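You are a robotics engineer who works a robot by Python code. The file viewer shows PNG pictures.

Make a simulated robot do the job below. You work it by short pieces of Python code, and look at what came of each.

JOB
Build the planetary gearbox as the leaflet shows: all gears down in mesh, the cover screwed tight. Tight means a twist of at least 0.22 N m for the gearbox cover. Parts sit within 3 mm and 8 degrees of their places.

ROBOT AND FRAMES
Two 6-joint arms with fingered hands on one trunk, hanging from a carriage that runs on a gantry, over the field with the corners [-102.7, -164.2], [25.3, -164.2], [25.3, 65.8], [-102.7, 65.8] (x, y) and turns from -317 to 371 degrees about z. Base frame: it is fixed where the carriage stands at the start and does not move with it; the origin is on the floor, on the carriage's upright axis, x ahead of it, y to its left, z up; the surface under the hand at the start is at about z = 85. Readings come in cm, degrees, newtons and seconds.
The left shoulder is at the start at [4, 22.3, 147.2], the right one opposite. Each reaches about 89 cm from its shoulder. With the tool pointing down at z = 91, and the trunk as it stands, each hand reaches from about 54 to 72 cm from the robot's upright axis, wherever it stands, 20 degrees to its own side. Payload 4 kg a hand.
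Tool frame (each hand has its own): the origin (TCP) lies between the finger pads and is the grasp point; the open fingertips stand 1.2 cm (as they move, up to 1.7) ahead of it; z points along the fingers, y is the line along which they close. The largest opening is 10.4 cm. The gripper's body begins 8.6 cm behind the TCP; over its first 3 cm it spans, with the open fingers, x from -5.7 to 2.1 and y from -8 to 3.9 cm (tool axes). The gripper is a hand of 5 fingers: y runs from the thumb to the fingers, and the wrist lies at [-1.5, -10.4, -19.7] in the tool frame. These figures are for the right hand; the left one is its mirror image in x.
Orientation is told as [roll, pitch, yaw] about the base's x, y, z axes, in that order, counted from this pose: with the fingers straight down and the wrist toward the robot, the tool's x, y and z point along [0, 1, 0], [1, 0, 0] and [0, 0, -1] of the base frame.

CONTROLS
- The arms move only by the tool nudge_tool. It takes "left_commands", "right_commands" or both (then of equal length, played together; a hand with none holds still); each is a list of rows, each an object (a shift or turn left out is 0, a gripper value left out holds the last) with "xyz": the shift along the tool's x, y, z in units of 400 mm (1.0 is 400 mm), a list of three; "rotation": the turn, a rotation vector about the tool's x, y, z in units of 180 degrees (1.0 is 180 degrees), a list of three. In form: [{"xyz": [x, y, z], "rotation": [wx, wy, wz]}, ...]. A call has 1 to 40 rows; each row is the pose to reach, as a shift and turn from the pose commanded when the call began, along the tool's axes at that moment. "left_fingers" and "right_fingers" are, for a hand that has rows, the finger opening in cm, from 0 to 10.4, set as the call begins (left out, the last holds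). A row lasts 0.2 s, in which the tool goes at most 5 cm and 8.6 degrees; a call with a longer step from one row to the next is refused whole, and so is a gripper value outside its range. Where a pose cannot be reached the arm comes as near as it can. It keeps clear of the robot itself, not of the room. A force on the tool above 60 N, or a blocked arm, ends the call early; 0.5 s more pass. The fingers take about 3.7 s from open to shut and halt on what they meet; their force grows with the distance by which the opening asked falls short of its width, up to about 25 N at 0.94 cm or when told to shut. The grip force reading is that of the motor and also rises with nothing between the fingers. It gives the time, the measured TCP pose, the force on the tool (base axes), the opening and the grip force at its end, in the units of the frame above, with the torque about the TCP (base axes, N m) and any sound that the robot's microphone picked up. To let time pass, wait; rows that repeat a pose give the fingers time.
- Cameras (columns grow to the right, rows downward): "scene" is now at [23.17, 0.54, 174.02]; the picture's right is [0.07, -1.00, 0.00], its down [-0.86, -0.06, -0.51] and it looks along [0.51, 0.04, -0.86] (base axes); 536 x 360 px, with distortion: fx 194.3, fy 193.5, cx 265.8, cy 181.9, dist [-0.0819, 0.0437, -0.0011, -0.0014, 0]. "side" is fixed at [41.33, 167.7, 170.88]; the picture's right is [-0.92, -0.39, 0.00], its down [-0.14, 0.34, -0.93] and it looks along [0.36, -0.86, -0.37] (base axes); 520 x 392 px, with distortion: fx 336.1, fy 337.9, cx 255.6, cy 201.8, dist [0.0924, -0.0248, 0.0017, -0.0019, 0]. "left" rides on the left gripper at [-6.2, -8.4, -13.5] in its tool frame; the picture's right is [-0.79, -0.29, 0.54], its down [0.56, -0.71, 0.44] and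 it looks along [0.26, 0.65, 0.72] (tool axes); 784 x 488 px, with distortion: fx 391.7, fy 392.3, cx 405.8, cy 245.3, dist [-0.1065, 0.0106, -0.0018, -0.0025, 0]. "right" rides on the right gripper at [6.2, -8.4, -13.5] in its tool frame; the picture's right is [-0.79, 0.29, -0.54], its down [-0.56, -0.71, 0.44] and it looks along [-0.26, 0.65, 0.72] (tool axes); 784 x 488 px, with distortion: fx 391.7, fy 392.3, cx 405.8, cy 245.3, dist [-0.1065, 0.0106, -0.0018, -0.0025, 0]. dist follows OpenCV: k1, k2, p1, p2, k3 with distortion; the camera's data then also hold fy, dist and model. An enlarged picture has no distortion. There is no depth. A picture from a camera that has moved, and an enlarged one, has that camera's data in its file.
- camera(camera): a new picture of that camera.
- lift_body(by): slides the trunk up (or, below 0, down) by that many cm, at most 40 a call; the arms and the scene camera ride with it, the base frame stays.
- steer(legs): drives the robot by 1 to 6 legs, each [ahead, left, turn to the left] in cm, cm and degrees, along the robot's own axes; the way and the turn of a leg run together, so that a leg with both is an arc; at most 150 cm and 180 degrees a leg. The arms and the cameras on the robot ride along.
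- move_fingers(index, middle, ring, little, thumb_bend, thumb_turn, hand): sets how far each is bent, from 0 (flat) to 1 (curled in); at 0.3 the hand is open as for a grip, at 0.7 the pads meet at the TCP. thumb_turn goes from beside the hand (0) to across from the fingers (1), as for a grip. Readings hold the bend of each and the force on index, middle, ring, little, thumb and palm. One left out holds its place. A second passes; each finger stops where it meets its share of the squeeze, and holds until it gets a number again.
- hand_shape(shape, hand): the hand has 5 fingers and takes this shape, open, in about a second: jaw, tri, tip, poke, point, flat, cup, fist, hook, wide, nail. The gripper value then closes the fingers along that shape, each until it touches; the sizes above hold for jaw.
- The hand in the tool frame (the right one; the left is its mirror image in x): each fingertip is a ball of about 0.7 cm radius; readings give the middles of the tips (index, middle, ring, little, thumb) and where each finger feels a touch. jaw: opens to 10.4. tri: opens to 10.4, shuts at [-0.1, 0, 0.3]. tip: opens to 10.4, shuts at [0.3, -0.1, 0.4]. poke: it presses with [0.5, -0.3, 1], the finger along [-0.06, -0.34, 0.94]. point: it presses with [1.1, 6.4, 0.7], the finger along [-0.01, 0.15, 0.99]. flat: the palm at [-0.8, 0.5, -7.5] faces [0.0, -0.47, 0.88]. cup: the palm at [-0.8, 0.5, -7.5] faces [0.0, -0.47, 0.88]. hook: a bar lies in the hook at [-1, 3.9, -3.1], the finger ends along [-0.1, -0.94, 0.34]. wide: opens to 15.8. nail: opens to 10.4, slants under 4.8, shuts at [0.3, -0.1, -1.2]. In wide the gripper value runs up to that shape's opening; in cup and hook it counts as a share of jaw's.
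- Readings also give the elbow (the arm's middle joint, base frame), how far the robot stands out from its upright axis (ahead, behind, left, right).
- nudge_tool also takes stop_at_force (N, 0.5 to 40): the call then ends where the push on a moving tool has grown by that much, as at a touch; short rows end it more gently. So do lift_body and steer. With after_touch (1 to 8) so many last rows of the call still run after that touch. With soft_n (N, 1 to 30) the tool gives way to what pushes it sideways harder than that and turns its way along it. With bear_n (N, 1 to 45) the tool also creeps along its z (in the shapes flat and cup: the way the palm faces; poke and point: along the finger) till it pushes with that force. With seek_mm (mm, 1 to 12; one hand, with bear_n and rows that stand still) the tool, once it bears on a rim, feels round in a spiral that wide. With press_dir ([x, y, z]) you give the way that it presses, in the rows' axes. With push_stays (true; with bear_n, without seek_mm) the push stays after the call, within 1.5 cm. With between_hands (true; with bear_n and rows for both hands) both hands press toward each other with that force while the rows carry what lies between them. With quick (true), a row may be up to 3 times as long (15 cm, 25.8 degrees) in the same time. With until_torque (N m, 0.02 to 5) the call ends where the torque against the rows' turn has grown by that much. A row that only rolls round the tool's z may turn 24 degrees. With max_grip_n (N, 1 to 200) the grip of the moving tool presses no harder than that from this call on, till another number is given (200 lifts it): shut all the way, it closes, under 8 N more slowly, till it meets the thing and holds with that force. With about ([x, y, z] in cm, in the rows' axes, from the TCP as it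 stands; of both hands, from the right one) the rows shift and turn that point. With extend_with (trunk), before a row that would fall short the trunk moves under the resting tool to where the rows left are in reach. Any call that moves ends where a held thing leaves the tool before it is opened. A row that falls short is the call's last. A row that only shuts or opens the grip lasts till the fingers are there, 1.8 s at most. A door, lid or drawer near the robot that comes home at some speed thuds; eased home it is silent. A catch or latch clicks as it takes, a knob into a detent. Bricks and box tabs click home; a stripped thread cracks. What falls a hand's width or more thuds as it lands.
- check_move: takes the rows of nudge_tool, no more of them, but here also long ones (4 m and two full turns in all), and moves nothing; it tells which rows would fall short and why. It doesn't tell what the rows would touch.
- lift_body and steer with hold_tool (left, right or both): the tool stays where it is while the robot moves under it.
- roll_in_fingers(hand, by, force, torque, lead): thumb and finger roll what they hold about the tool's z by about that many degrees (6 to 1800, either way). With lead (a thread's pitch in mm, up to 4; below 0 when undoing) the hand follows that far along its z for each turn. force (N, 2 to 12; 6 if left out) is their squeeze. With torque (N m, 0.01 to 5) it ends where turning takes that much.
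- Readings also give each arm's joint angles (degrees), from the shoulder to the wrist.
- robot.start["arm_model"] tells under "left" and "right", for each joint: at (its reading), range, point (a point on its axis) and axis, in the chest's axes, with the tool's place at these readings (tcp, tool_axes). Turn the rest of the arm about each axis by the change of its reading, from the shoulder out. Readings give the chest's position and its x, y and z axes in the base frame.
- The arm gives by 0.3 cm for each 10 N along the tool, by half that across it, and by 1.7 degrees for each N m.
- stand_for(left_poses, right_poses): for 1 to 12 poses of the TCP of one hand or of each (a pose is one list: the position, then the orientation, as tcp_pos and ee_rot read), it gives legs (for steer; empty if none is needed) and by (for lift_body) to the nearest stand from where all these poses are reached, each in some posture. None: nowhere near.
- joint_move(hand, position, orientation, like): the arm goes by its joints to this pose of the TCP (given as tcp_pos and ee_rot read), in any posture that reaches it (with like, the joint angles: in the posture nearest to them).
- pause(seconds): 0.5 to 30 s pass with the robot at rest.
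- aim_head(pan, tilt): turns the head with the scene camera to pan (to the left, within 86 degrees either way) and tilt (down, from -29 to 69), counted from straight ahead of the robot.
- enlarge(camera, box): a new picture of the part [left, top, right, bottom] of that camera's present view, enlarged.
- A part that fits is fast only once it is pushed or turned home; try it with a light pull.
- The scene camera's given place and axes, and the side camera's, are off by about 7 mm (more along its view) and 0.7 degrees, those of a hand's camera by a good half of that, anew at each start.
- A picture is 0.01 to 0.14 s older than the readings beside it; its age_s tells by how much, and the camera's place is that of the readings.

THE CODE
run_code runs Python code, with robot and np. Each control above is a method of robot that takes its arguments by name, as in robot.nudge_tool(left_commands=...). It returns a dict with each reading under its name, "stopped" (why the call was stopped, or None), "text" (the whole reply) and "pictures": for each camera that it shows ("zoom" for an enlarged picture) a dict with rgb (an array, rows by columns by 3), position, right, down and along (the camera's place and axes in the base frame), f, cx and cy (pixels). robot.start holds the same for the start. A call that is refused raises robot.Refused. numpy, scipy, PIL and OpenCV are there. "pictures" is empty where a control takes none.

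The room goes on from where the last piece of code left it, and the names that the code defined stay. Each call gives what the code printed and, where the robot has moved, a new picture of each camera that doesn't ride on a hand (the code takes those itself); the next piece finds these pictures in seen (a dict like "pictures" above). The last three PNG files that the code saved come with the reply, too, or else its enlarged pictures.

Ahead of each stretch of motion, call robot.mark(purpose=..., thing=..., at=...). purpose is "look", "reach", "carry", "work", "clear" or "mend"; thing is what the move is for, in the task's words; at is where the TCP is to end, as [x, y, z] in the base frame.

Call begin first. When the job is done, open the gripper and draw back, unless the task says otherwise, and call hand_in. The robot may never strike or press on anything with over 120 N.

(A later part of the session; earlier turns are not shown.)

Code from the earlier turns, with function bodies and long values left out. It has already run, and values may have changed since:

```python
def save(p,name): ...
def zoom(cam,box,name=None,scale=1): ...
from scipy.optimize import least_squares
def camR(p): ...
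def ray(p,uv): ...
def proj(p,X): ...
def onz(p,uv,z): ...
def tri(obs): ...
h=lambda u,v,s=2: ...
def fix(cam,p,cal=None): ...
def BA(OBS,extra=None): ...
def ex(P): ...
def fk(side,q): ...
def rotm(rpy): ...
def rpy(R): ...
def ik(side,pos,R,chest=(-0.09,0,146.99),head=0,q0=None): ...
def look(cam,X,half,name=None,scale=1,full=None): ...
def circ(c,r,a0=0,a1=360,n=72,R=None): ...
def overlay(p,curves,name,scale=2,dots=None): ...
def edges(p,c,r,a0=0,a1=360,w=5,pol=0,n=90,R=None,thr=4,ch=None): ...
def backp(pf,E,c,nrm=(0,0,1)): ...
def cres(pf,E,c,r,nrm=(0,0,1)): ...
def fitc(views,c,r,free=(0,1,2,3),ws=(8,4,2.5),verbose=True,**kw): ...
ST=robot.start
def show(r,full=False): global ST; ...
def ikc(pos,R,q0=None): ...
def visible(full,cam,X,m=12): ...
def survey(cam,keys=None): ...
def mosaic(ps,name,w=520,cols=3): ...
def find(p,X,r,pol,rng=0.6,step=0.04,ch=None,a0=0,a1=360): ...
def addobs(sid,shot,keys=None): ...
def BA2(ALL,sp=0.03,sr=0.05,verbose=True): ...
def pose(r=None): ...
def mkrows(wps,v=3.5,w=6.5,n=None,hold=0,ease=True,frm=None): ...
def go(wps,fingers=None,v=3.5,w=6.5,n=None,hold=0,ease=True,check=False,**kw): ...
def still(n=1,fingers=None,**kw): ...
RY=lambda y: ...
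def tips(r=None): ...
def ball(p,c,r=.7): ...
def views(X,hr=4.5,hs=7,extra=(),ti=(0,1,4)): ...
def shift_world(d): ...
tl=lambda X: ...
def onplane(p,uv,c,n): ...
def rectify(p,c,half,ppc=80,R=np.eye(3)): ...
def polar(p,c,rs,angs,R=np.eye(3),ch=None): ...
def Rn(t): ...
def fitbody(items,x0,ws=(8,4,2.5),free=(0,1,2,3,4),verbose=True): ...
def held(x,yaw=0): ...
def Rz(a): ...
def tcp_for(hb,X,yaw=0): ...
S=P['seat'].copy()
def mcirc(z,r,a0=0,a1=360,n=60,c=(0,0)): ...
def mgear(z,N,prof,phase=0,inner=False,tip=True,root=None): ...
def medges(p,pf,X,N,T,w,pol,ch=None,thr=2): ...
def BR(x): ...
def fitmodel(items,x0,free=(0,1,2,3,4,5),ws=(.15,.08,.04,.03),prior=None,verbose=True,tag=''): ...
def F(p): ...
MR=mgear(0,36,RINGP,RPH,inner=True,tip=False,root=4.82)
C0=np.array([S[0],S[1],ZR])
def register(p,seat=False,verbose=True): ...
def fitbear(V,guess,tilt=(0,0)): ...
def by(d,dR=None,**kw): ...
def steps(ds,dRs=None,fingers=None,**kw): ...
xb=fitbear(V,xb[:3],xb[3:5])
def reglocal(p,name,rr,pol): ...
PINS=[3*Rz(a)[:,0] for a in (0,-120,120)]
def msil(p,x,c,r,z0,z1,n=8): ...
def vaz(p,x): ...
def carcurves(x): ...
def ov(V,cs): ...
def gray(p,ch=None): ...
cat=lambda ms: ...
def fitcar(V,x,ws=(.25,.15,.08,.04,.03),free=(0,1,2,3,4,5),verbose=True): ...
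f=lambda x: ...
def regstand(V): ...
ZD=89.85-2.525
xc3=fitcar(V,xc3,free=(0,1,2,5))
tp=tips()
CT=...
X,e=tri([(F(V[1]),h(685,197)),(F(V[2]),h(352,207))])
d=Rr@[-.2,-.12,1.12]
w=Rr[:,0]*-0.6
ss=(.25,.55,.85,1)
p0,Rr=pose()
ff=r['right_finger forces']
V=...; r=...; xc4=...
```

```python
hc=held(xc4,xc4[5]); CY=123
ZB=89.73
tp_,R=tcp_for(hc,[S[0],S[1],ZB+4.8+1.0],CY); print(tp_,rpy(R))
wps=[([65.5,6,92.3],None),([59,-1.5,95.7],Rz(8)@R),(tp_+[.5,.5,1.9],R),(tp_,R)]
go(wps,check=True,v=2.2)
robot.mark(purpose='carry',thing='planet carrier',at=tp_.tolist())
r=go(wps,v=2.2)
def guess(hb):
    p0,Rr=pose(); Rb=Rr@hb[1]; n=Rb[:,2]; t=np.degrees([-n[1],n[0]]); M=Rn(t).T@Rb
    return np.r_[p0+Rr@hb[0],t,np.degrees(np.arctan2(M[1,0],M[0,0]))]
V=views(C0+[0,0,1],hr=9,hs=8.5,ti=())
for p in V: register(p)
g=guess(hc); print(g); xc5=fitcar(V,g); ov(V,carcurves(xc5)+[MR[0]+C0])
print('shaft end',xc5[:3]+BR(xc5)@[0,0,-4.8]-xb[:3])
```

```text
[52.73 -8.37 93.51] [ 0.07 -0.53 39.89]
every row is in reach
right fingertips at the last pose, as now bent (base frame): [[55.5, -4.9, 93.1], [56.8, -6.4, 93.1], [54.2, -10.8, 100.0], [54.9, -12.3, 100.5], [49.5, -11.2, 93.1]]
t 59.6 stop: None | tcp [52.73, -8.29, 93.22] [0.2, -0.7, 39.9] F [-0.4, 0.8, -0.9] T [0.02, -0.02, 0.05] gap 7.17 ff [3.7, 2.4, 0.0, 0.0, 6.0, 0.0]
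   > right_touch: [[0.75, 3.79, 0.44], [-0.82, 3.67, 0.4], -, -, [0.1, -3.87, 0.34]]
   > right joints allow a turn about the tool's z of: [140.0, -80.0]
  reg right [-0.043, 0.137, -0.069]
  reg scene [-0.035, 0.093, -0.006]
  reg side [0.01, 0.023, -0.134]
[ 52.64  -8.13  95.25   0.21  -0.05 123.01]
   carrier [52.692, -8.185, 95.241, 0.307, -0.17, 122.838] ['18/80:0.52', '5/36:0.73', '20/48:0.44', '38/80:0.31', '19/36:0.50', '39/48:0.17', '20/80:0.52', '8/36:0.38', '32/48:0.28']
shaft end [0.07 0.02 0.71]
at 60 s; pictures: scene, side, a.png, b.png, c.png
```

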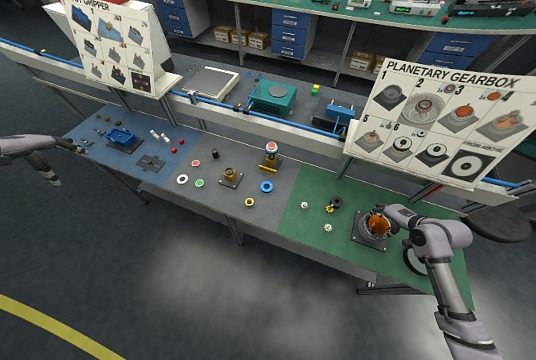

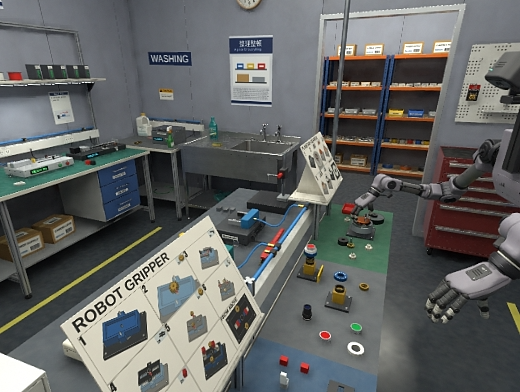

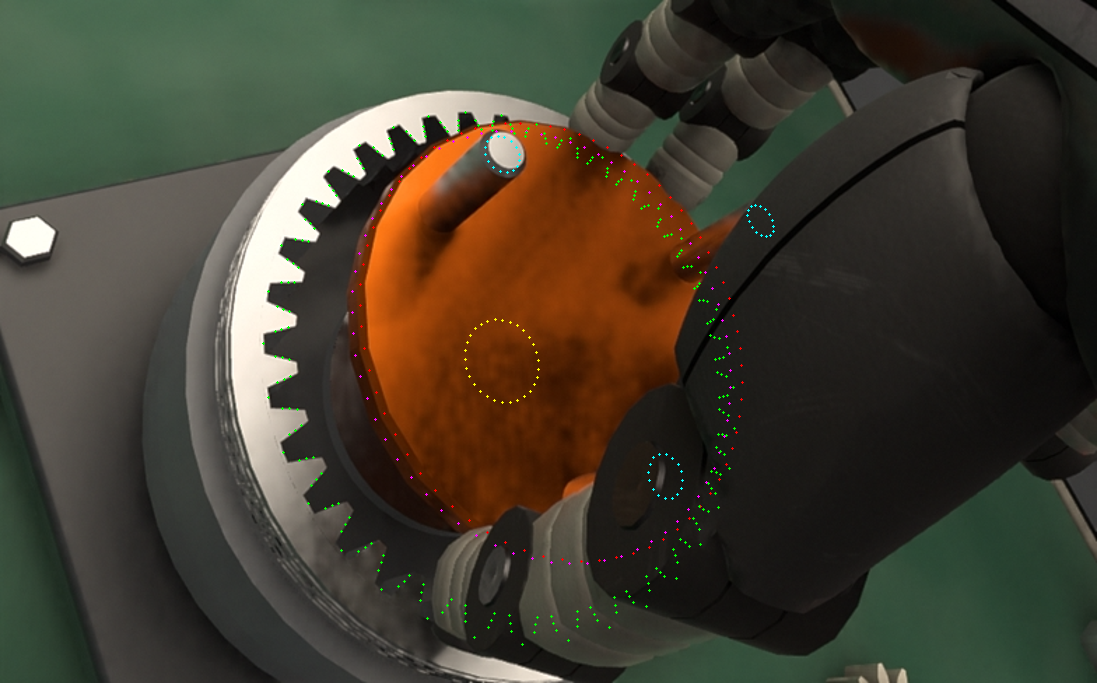

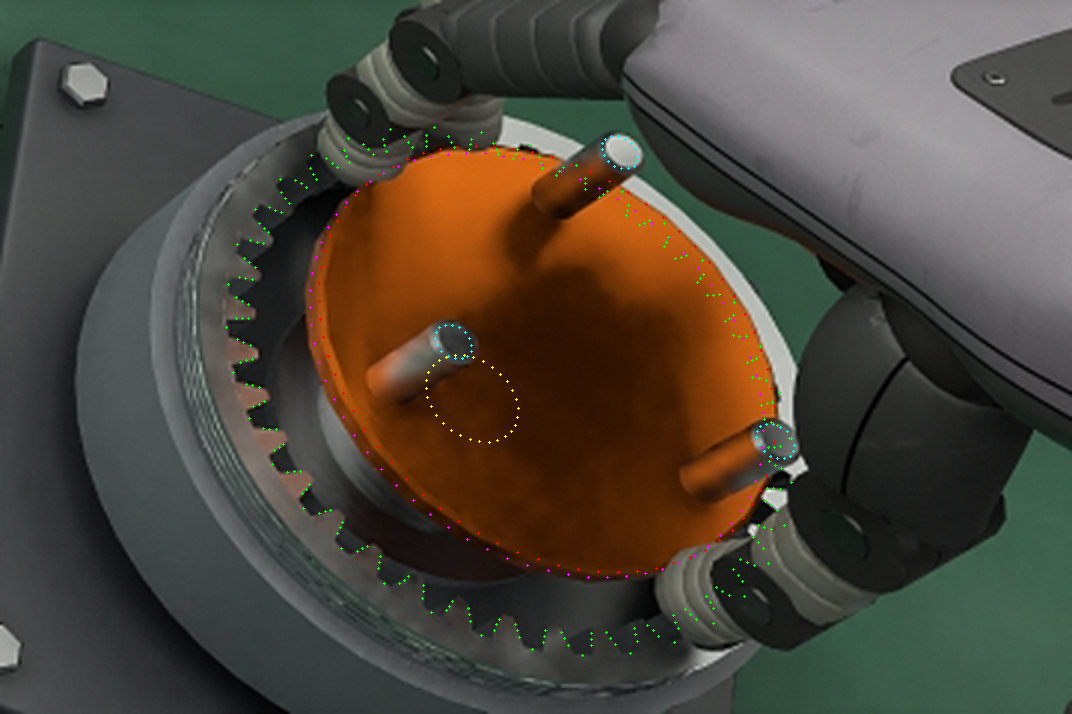

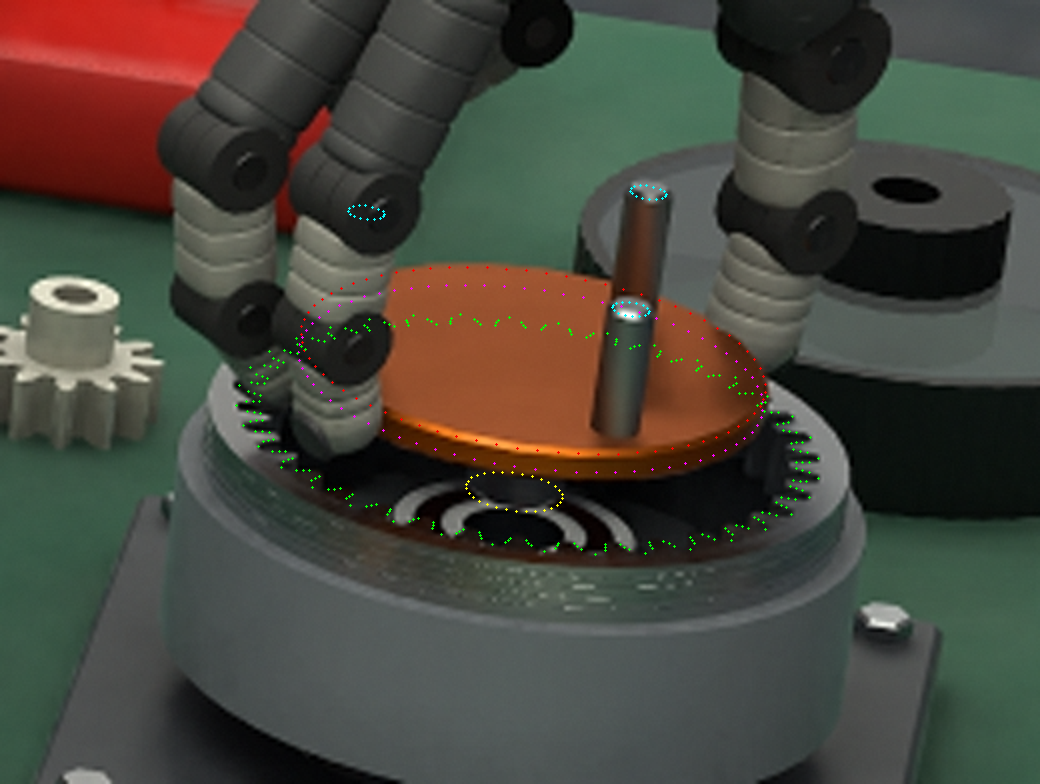

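```python
e=xc5[:3]+BR(xc5)@[0,0,-4.8]-xb[:3]
robot.mark(purpose='carry',thing='planet carrier',at=(pose()[0]+[-e[0],-e[1],-.7]).tolist())
r=steps([[-e[0],-e[1],-z] for z in np.arange(.1,1.01,.1)],stop_at_force=4)
def meascar(g):
    V=views(C0+[0,0,.5],hr=9,hs=8,ti=())
    for p in V: register(p)
    x=fitcar(V,g); ov(V,carcurves(x)); print('shaft end',x[:3]+BR(x)@[0,0,-4.8]-xb[:3]); return V,x
V,xc5=meascar(guess(hc))
```

```text
t 62.0 stop: stopped in row 10 (right hand): the force on the tool changed by as much as was asked; the commanded pose now lies on the row's line, as far along as the tool got | tcp [52.78, -8.48, 92.94] [0.1, -0.5, 40.0] F [-0.3, 0.0, 0.2] T [-0.05, 0.09, -0.02] gap 7.14 ff [3.6, 2.4, 0.1, 0.0, 7.7, 0.0]
   > right_touch: [[0.77, 3.77, 0.37], [-0.87, 3.61, 0.37], -, -, [0.24, -4.1, 0.53]]
   > right joints allow a turn about the tool's z of: [140.0, -80.0]
   > stopped in row 10 (right hand): the force on the tool changed by as much as was asked; the commanded pose now lies on the row's line, as far along as the tool got
  reg right [0.075, -0.012, -0.065]
  reg scene [-0.039, 0.082, -0.017]
  reg side [-0.006, 0.023, -0.121]
   carrier [52.732, -8.262, 94.78, -0.491, -0.363, 122.625] ['16/80:0.42', '4/36:0.76', '11/48:0.66', '37/80:0.56', '18/36:0.40', '40/48:0.26', '33/80:0.49', '12/36:0.52', '33/48:0.26']
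shaft end [ 0.12 -0.12  0.25]
at 62 s; pictures: scene, side, a.png, b.png, c.png
```

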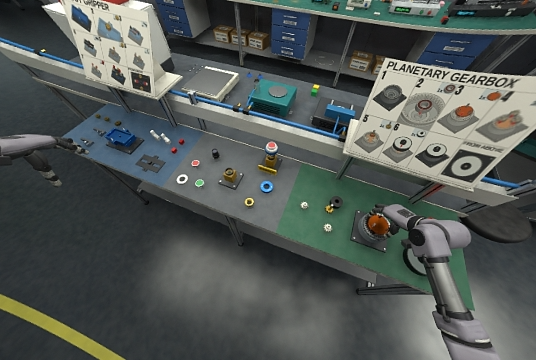

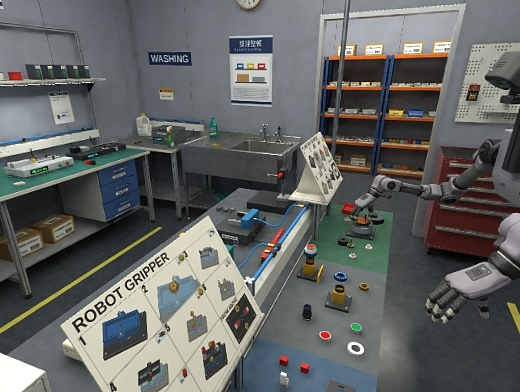

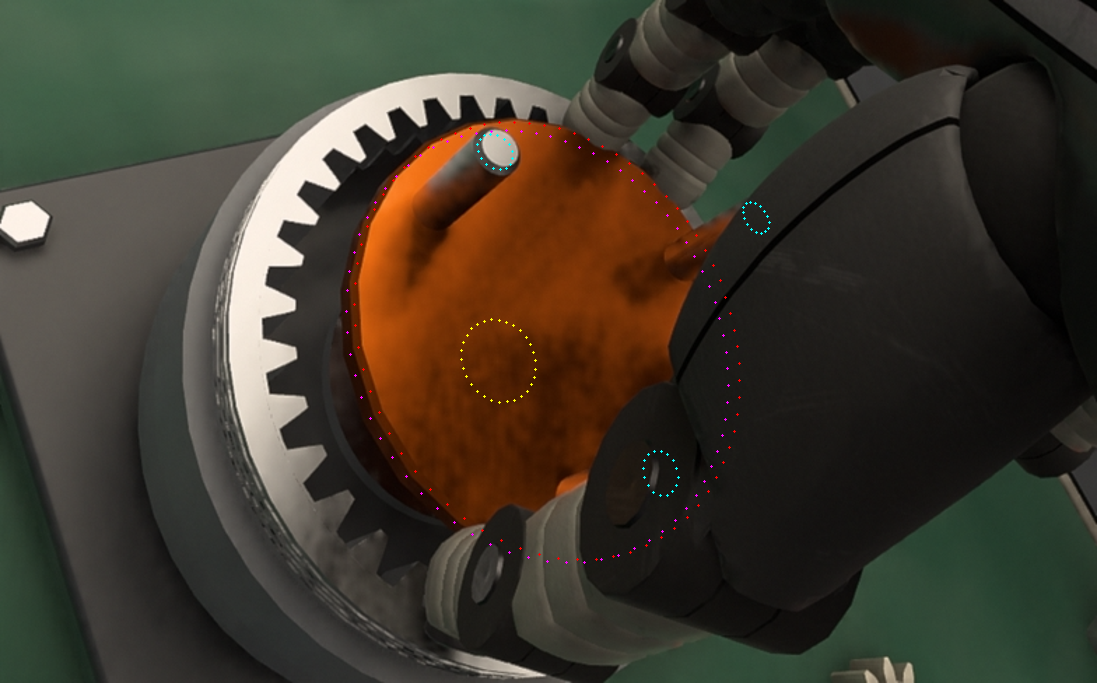

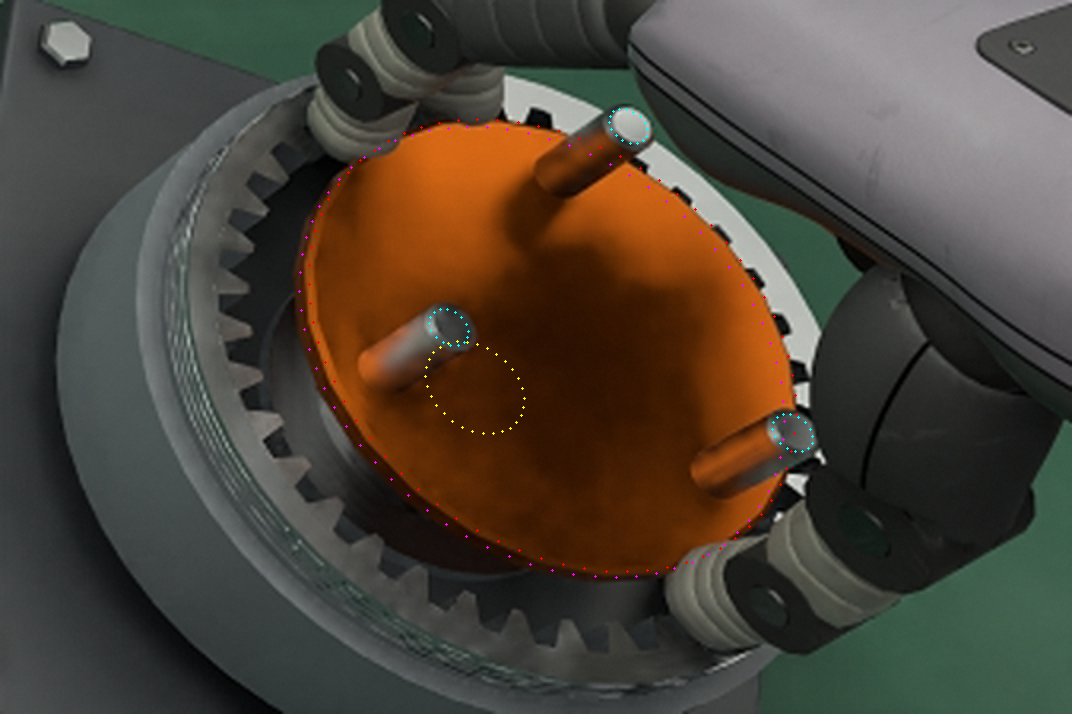

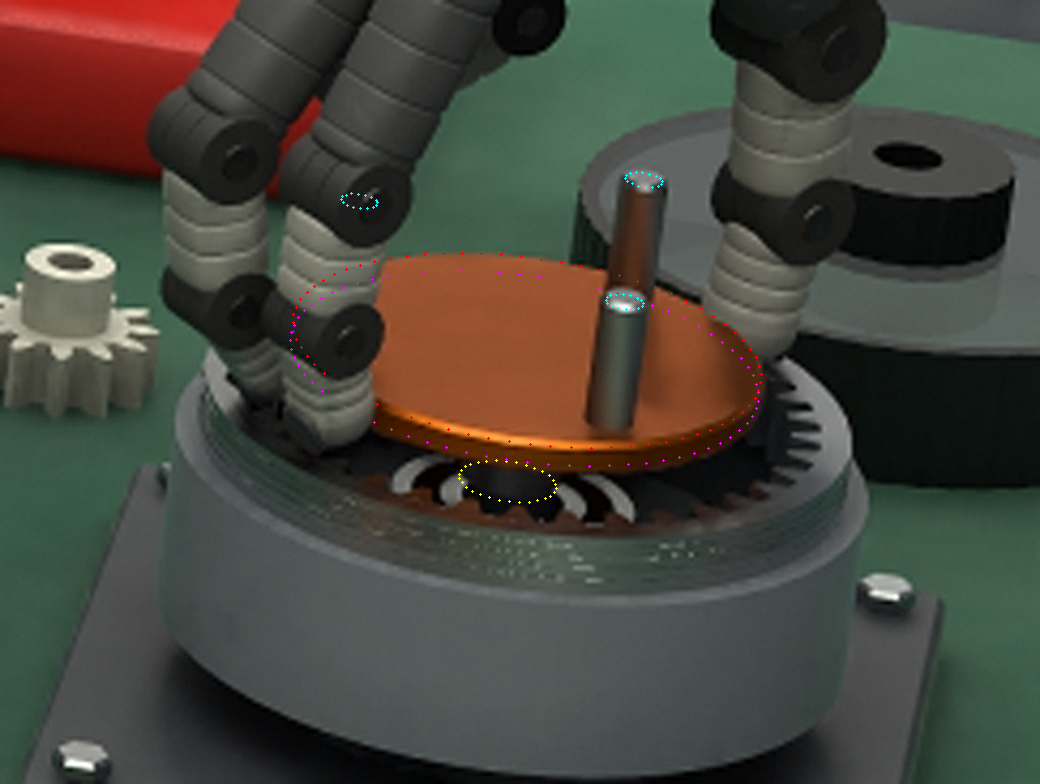

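```python
e=xc5[:3]+BR(xc5)@[0,0,-4.8]-xb[:3]
robot.mark(purpose='carry',thing='planet carrier',at=(pose()[0]+[-e[0],-e[1],-.1]).tolist())
r=steps([[-e[0],-e[1],0],[-e[0],-e[1],-.08]])
V,xc5=meascar(guess(hc))
```

```text
t 62.6 stop: None | tcp [52.86, -8.36, 92.73] [0.0, -0.6, 40.0] F [-0.6, -0.2, 2.6] T [-0.08, 0.15, 0.04] gap 7.14 ff [3.3, 2.4, 0.0, 0.1, 9.3, 0.1]
   > right_touch: [[0.88, 3.82, 0.4], [-0.93, 3.69, 0.38], -, -, [0.11, -4.32, 0.6]]
   > right joints allow a turn about the tool's z of: [140.0, -80.0]
  reg right [-0.162, 0.068, -0.042]
  reg scene [-0.045, 0.1, -0.009]
  reg side [-0.005, 0.022, -0.12]
   carrier [52.582, -8.149, 94.787, -0.493, -0.608, 122.999] ['18/80:0.54', '7/36:0.59', '9/48:0.54', '35/80:0.53', '18/36:0.47', '36/48:0.21', '44/80:0.42', '10/36:0.65', '32/48:0.25']
shaft end [-0.01 -0.01  0.25]
at 63 s; pictures: scene, side, a.png, b.png, c.png
```

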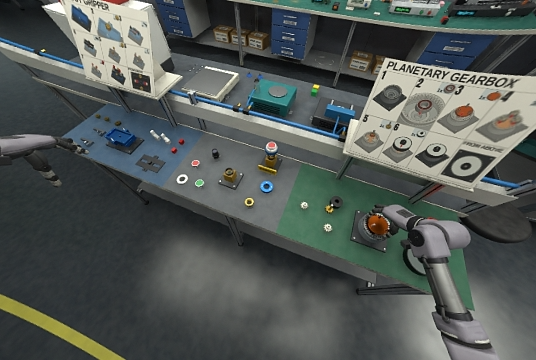

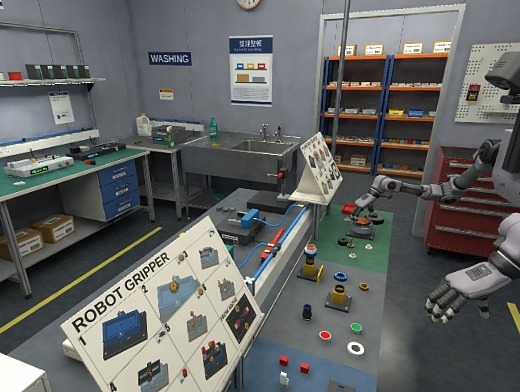

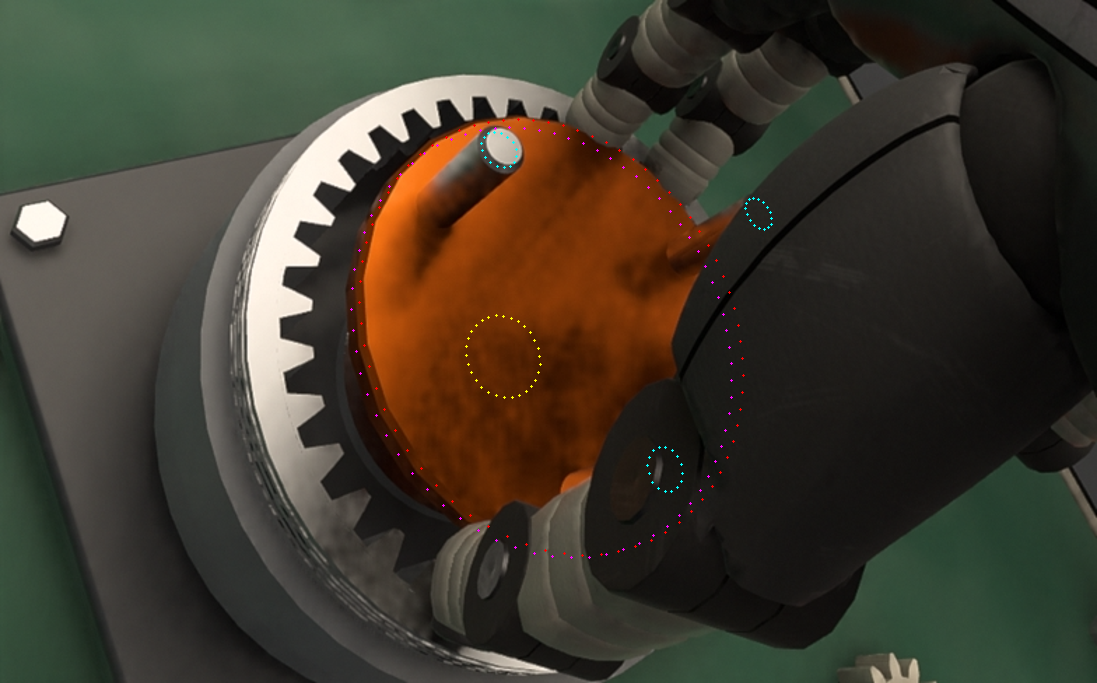

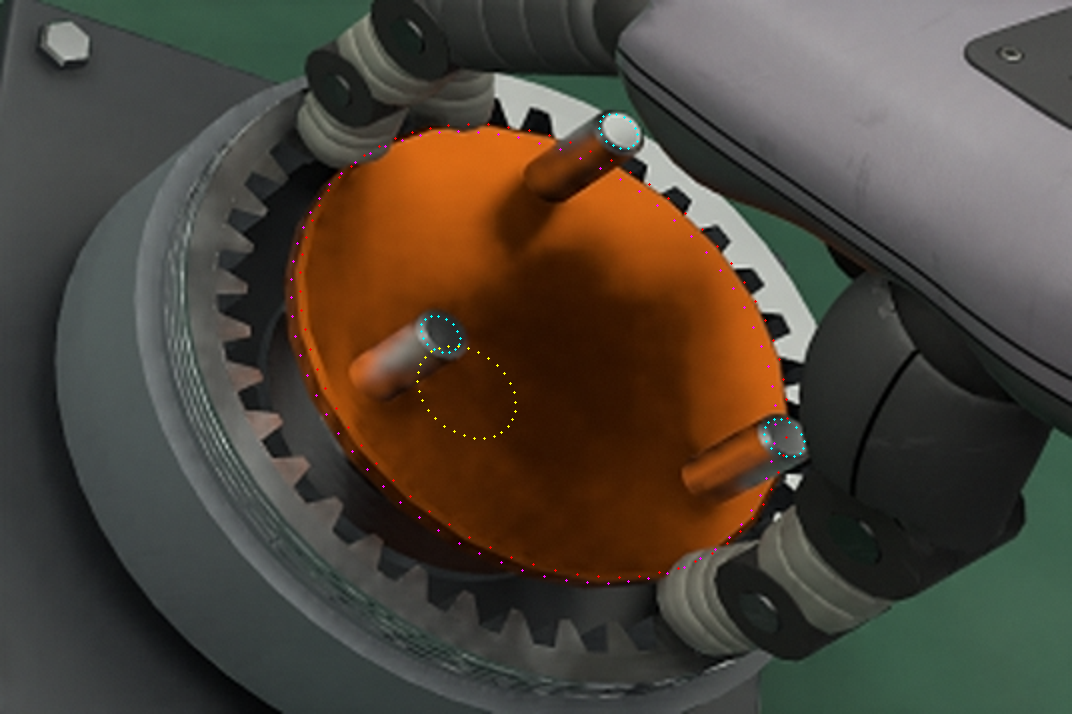

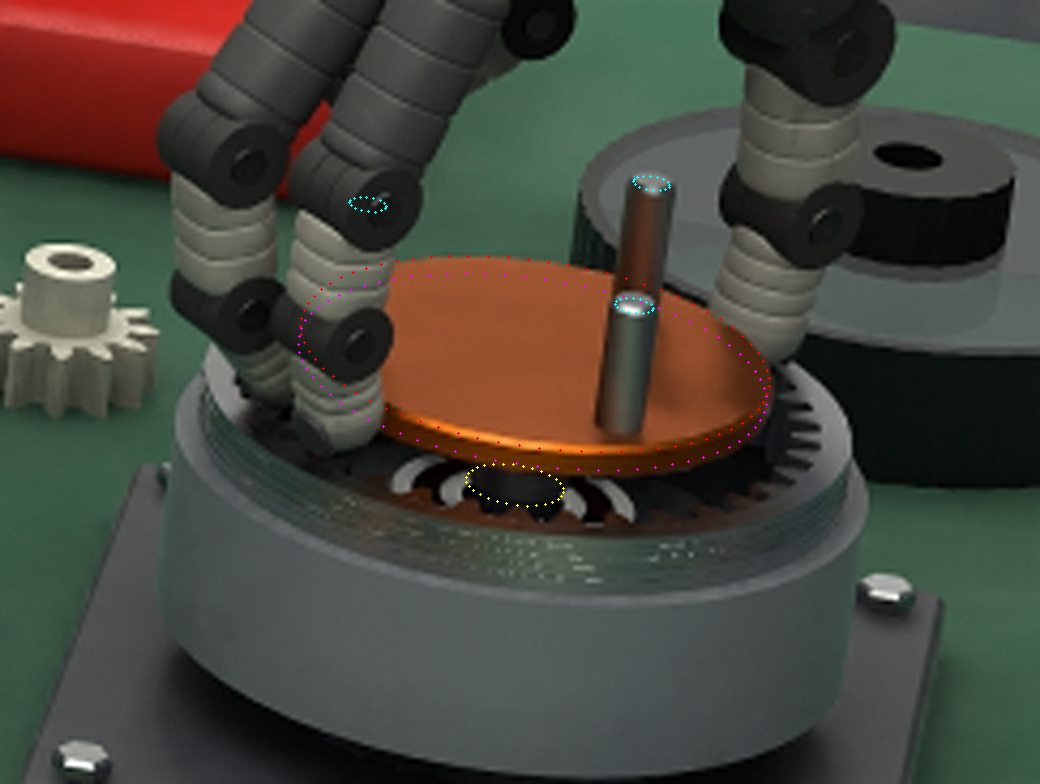

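```python
r=steps([[0,0,.12]])
V,xc5=meascar(xc5+[0,0,.08,0,0,0])
e=xc5[:3]+BR(xc5)@[0,0,-4.8]-xb[:3]
if np.hypot(*e[:2])<0.05:
    robot.mark(purpose='clear',thing='planet carrier',at=pose()[0].tolist())
    r=still(1,fingers=8.8)
    V,xc6=meascar(np.r_[xb[:2],92.6,0,0,123])
```

```text
t 62.9 stop: None | tcp [52.85, -8.37, 92.74] [0.1, -0.5, 40.0] F [0.2, 0.2, -0.3] T [0.0, 0.02, 0.02] gap 7.13 ff [3.5, 2.6, 0.0, 0.0, 6.5, 0.1]
   > right_touch: [[0.79, 3.8, 0.44], [-0.93, 3.78, 0.37], -, -, [0.16, -4.04, 0.4]]
   > right joints allow a turn about the tool's z of: [140.0, -80.0]
  reg right [-0.153, 0.07, -0.044]
  reg scene [-0.03, 0.084, -0.003]
  reg side [-0.005, 0.025, -0.118]
   carrier [52.59, -8.154, 94.766, -0.602, -0.431, 123.065] ['14/80:0.56', '4/36:0.63', '11/48:0.69', '36/80:0.52', '20/36:0.54', '38/48:0.30', '37/80:0.45', '13/36:0.39', '31/48:0.30']
shaft end [-0.01 -0.02  0.23]
t 64.3 stop: None | tcp [52.86, -8.36, 92.73] [0.1, -0.8, 40.0] F [0.1, 0.0, -0.5] T [0.03, -0.03, -0.02] gap 8.73 ff [0.0, 0.0, 0.1, 0.0, 0.0, 0.0]
   > right_mean force: [0.05, -0.14, 0.09]
   > right joints allow a turn about the tool's z of: [140.0, -80.0]
  reg right [-0.165, 0.063, -0.038]
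  reg scene [-0.032, 0.088, 0.001]
  reg side [-0.005, 0.033, -0.114]
   carrier [52.682, -8.263, 92.701, 4.834, 1.109, 124.361] ['4/80:0.06', '0/36:0.77', '6/48:0.34', '7/80:0.52', '3/36:0.83', '5/48:0.67', '6/80:0.43', '12/36:0.39', '8/48:0.38']
shaft end [-0.05  0.32 -1.82]
at 64 s; pictures: scene, side, a.png, b.png, c.png
```

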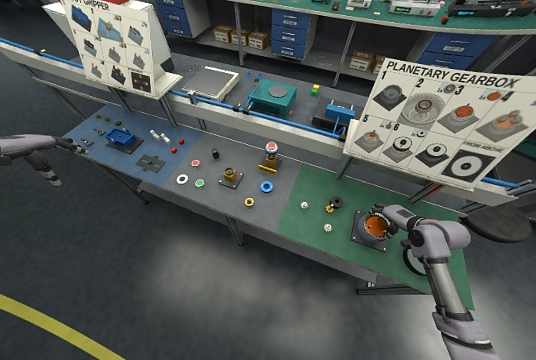

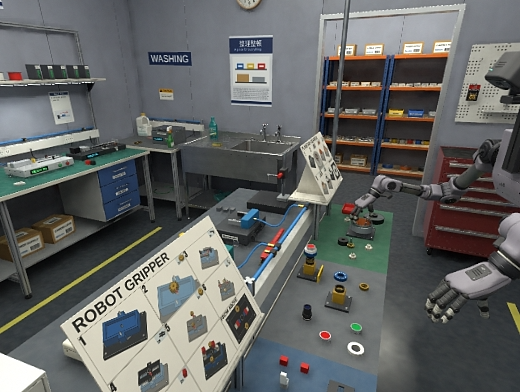

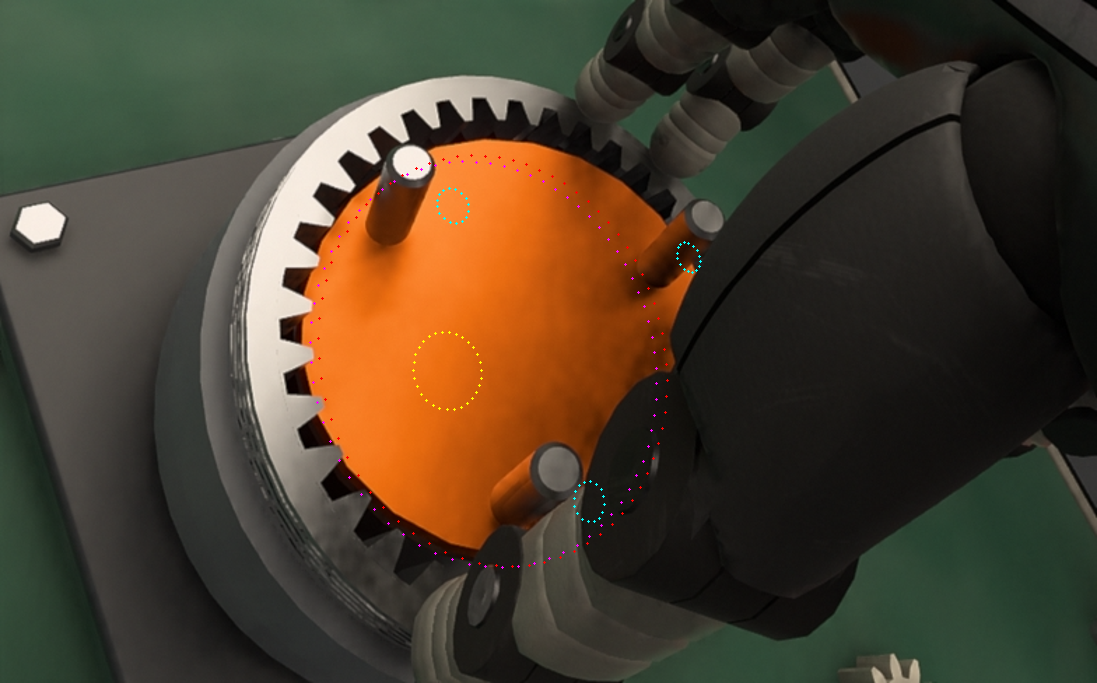

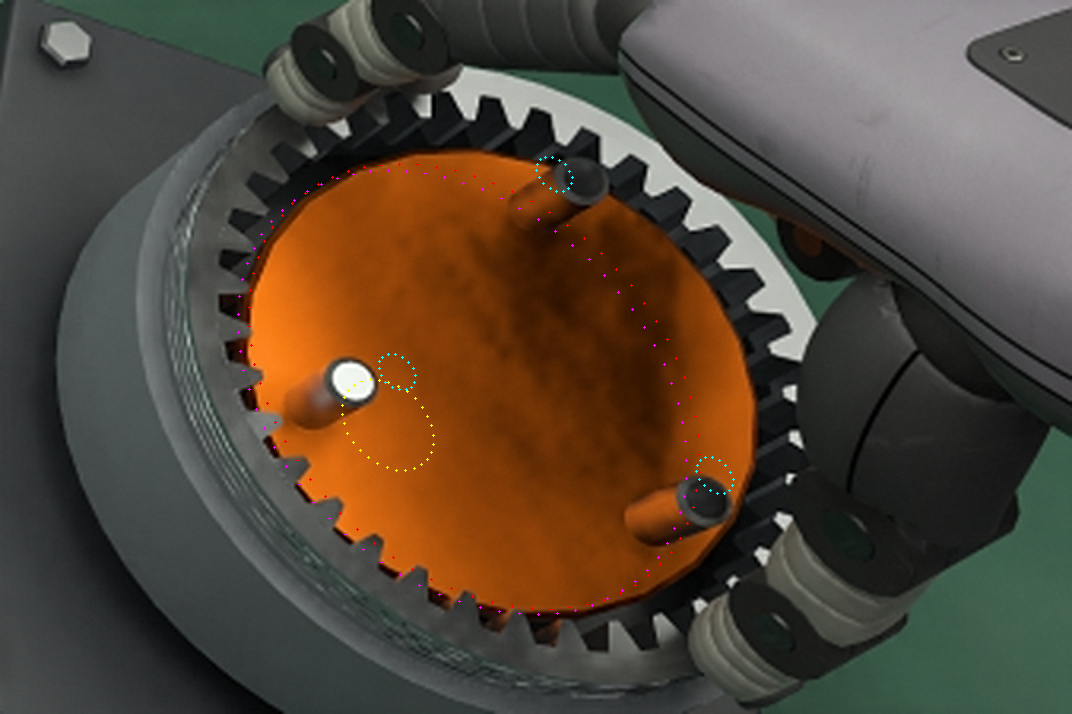

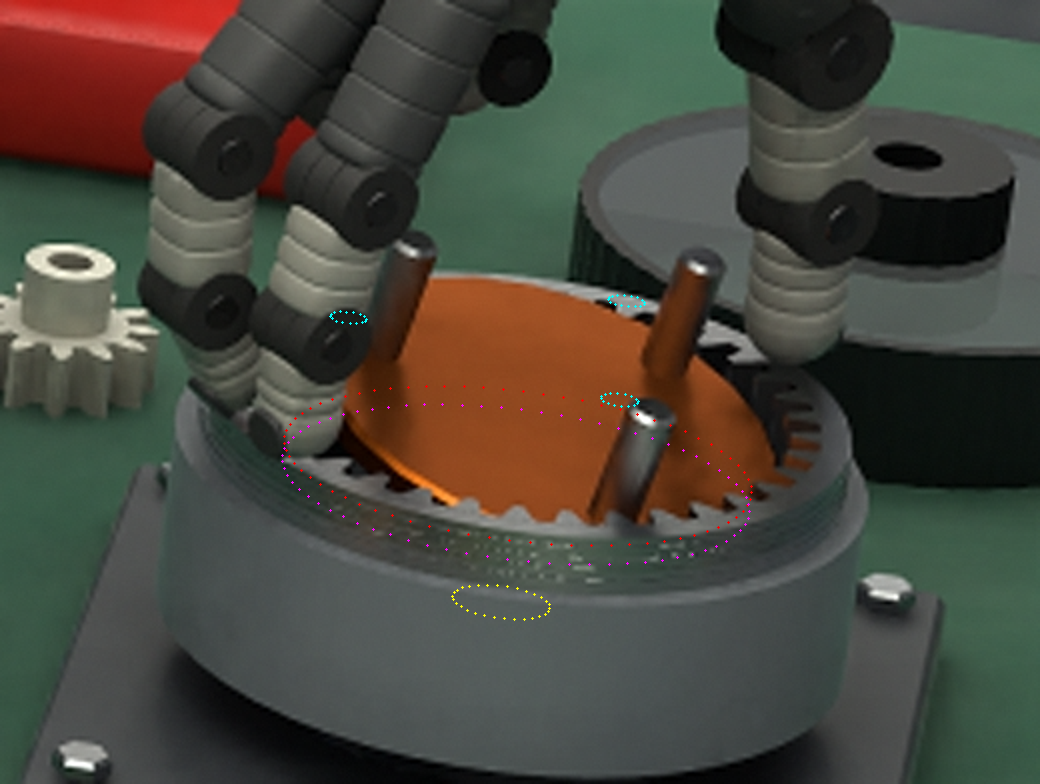

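```python
def pinfit(V,obs,x0):
    f=lambda x:np.concatenate([proj(F(V[i]),x[:3]+BR(x)@(PINS[j]+[0,0,.05]))[0]-h(*uv,1.4 if i==0 else 2) for i,j,uv in obs])
    s=least_squares(f,x0); print(s.x,np.abs(s.fun).max()); return s.x
x=pinfit(V,[(0,0,(411,162)),(0,1,(707,216)),(0,2,(558,466)),(1,0,(352,380)),(1,1,(584,180)),(1,2,(706,499)),(2,0,(654,411)),(2,1,(416,240)),(2,2,(704,258))],xc6)
xc6=fitcar(V,x,ws=(.1,.06,.03)); ov(V,carcurves(xc6)); print('shaft end',xc6[:3]+BR(xc6)@[0,0,-4.8]-xb[:3])
D=circ(xc6[:3]+BR(xc6)@[0,0,-2.25],3.85,R=BR(xc6),n=12)-C0; print(np.c_[np.degrees(np.arctan2(D[:,1],D[:,0])),np.hypot(D[:,0],D[:,1]),D[:,2]])
```

```text
[ 51.77  -7.6   93.82  -7.84 -11.46 118.21] 0.8507590478772897
   carrier [51.763, -7.621, 93.791, -7.245, -11.866, 118.376] ['10/80:0.61', '15/36:0.38', '31/48:0.27', '24/80:0.51', '16/36:0.29', '30/48:0.34', '11/80:0.42', '21/36:0.34', '38/48:0.13']
shaft end [ 0.11 -0.04 -0.6 ]
[[ 120.78    4.23   -0.77]
 [ 147.92    4.25   -0.9 ]
 [ 175.16    4.2    -0.78]
 [-157.41    4.07   -0.44]
 [-129.24    3.85    0.02]
 [ -99.26    3.57    0.48]
 [ -66.39    3.32    0.82]
 [ -31.04    3.23    0.95]
 [   4.07    3.36    0.83]
 [  36.42    3.63    0.49]
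 [  65.88    3.92    0.03]
 [  93.63    4.12   -0.43]]
at 64 s; pictures: a.png, b.png, c.png
```

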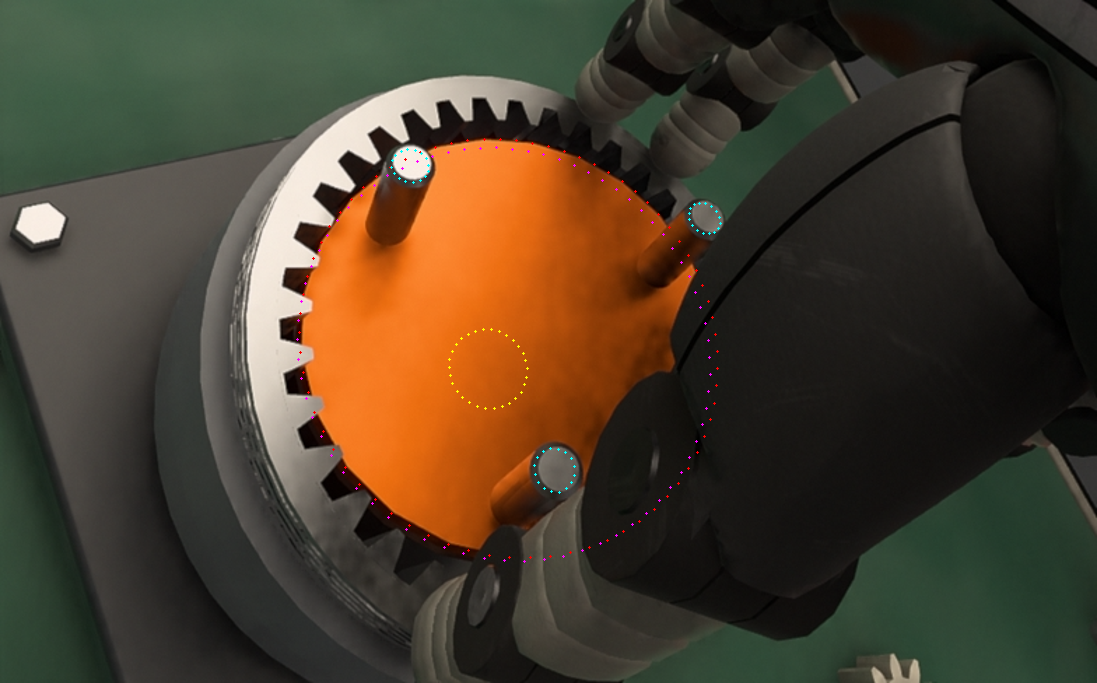

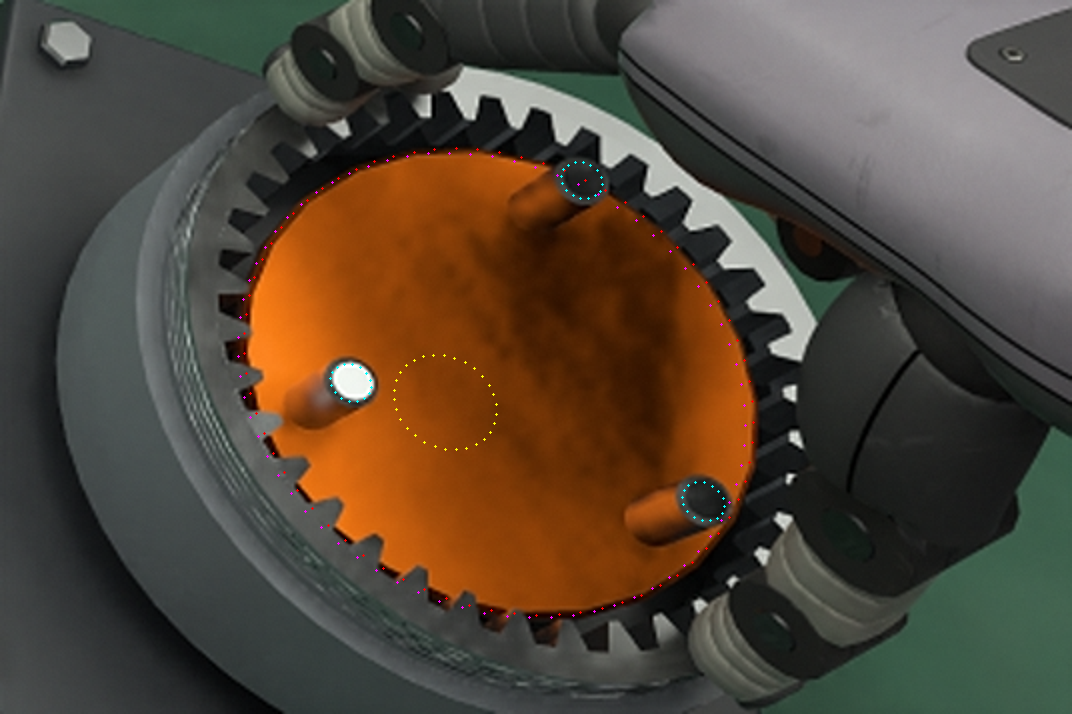

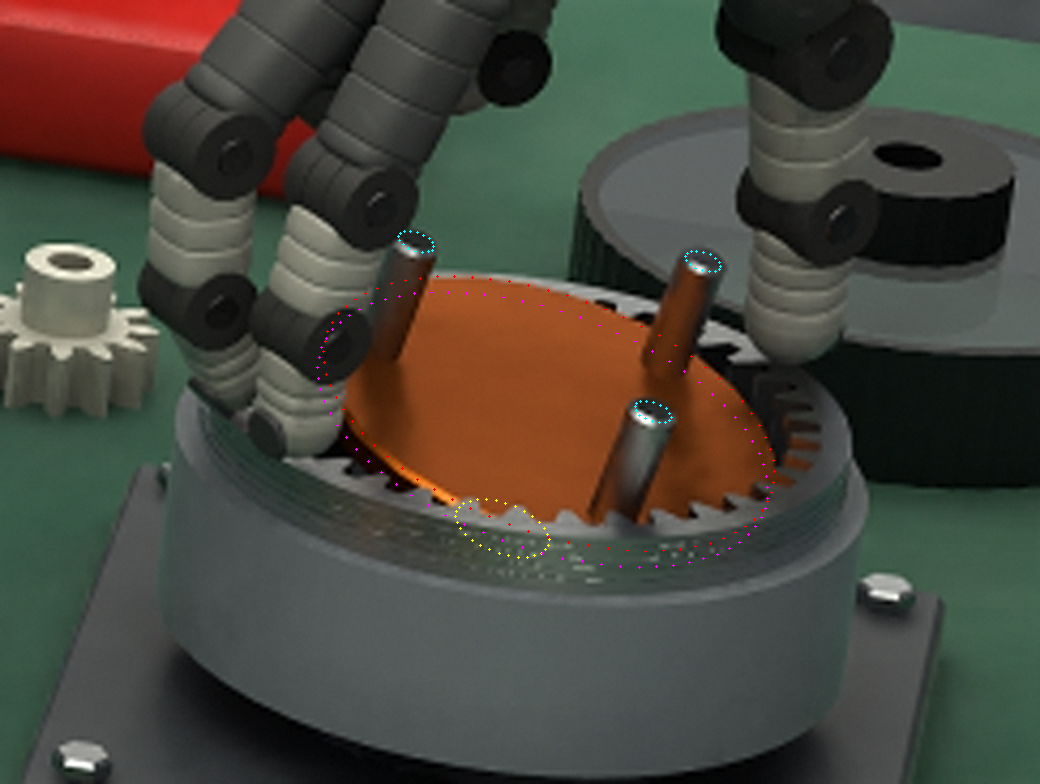

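```python
q_=Rz(-40-xc6[5])@[2.8,0,0]+[0,0,-2.25+.68]
p1=xc6[:3]+BR(xc6)@q_; nrm=BR(xc6)[:,2]
p2=np.array([xb[0],xb[1],xb[2]-.75+4.8])+Rz(xc6[5])@q_
print(p1,p2,'pinB top',xc6[:3]+BR(xc6)@PINS[1],'pinC top',xc6[:3]+BR(xc6)@PINS[2])
p0,Rr=pose(); th=Rr@np.array(ST['right_fingertips'][4])+V[0]['shift']; print('thumb now',p0+th)
robot.mark(purpose='mend',thing='planet carrier',at=(p2-th).tolist())
a=p1-th+[-.1,.06,.4]
r=go([(p0+[.5,-.5,2.4],None),(a+[-.8,-.2,1.9],None),(a,None)],v=1.8)
r=go([(p1-th,None),(p2-th,None)],v=.25,stop_at_force=3)
V=views(C0+[0,0,.5],hr=9,hs=8,ti=(4,))
```

```text
[54.16 -9.58 92.93] [54.78 -9.98 92.21] pinB top [54.7  -7.67 94.42] pinC top [ 50.19 -10.18  93.79]
thumb now [ 48.73 -11.66  92.3 ]
t 66.4 stop: None | tcp [57.94, -6.12, 93.86] [0.4, -0.7, 39.9] F [-0.4, 0.7, 0.1] T [-0.01, 0.0, -0.02] gap 8.73 ff [0.0, 0.0, 0.0, 0.0, 0.0, 0.1]
   > right joints allow a turn about the tool's z of: [180.0, -90.0]
t 68.7 stop: None | tcp [58.87, -6.73, 92.53] [0.4, -0.7, 39.9] F [-0.3, -0.3, 0.0] T [-0.02, 0.0, 0.0] gap 8.73 ff [0.0, 0.0, 0.1, 0.0, 0.1, 0.1]
   > right joints allow a turn about the tool's z of: [170.0, -70.0]
at 69 s; pictures: scene, side, a.png, b.png, c.png
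```

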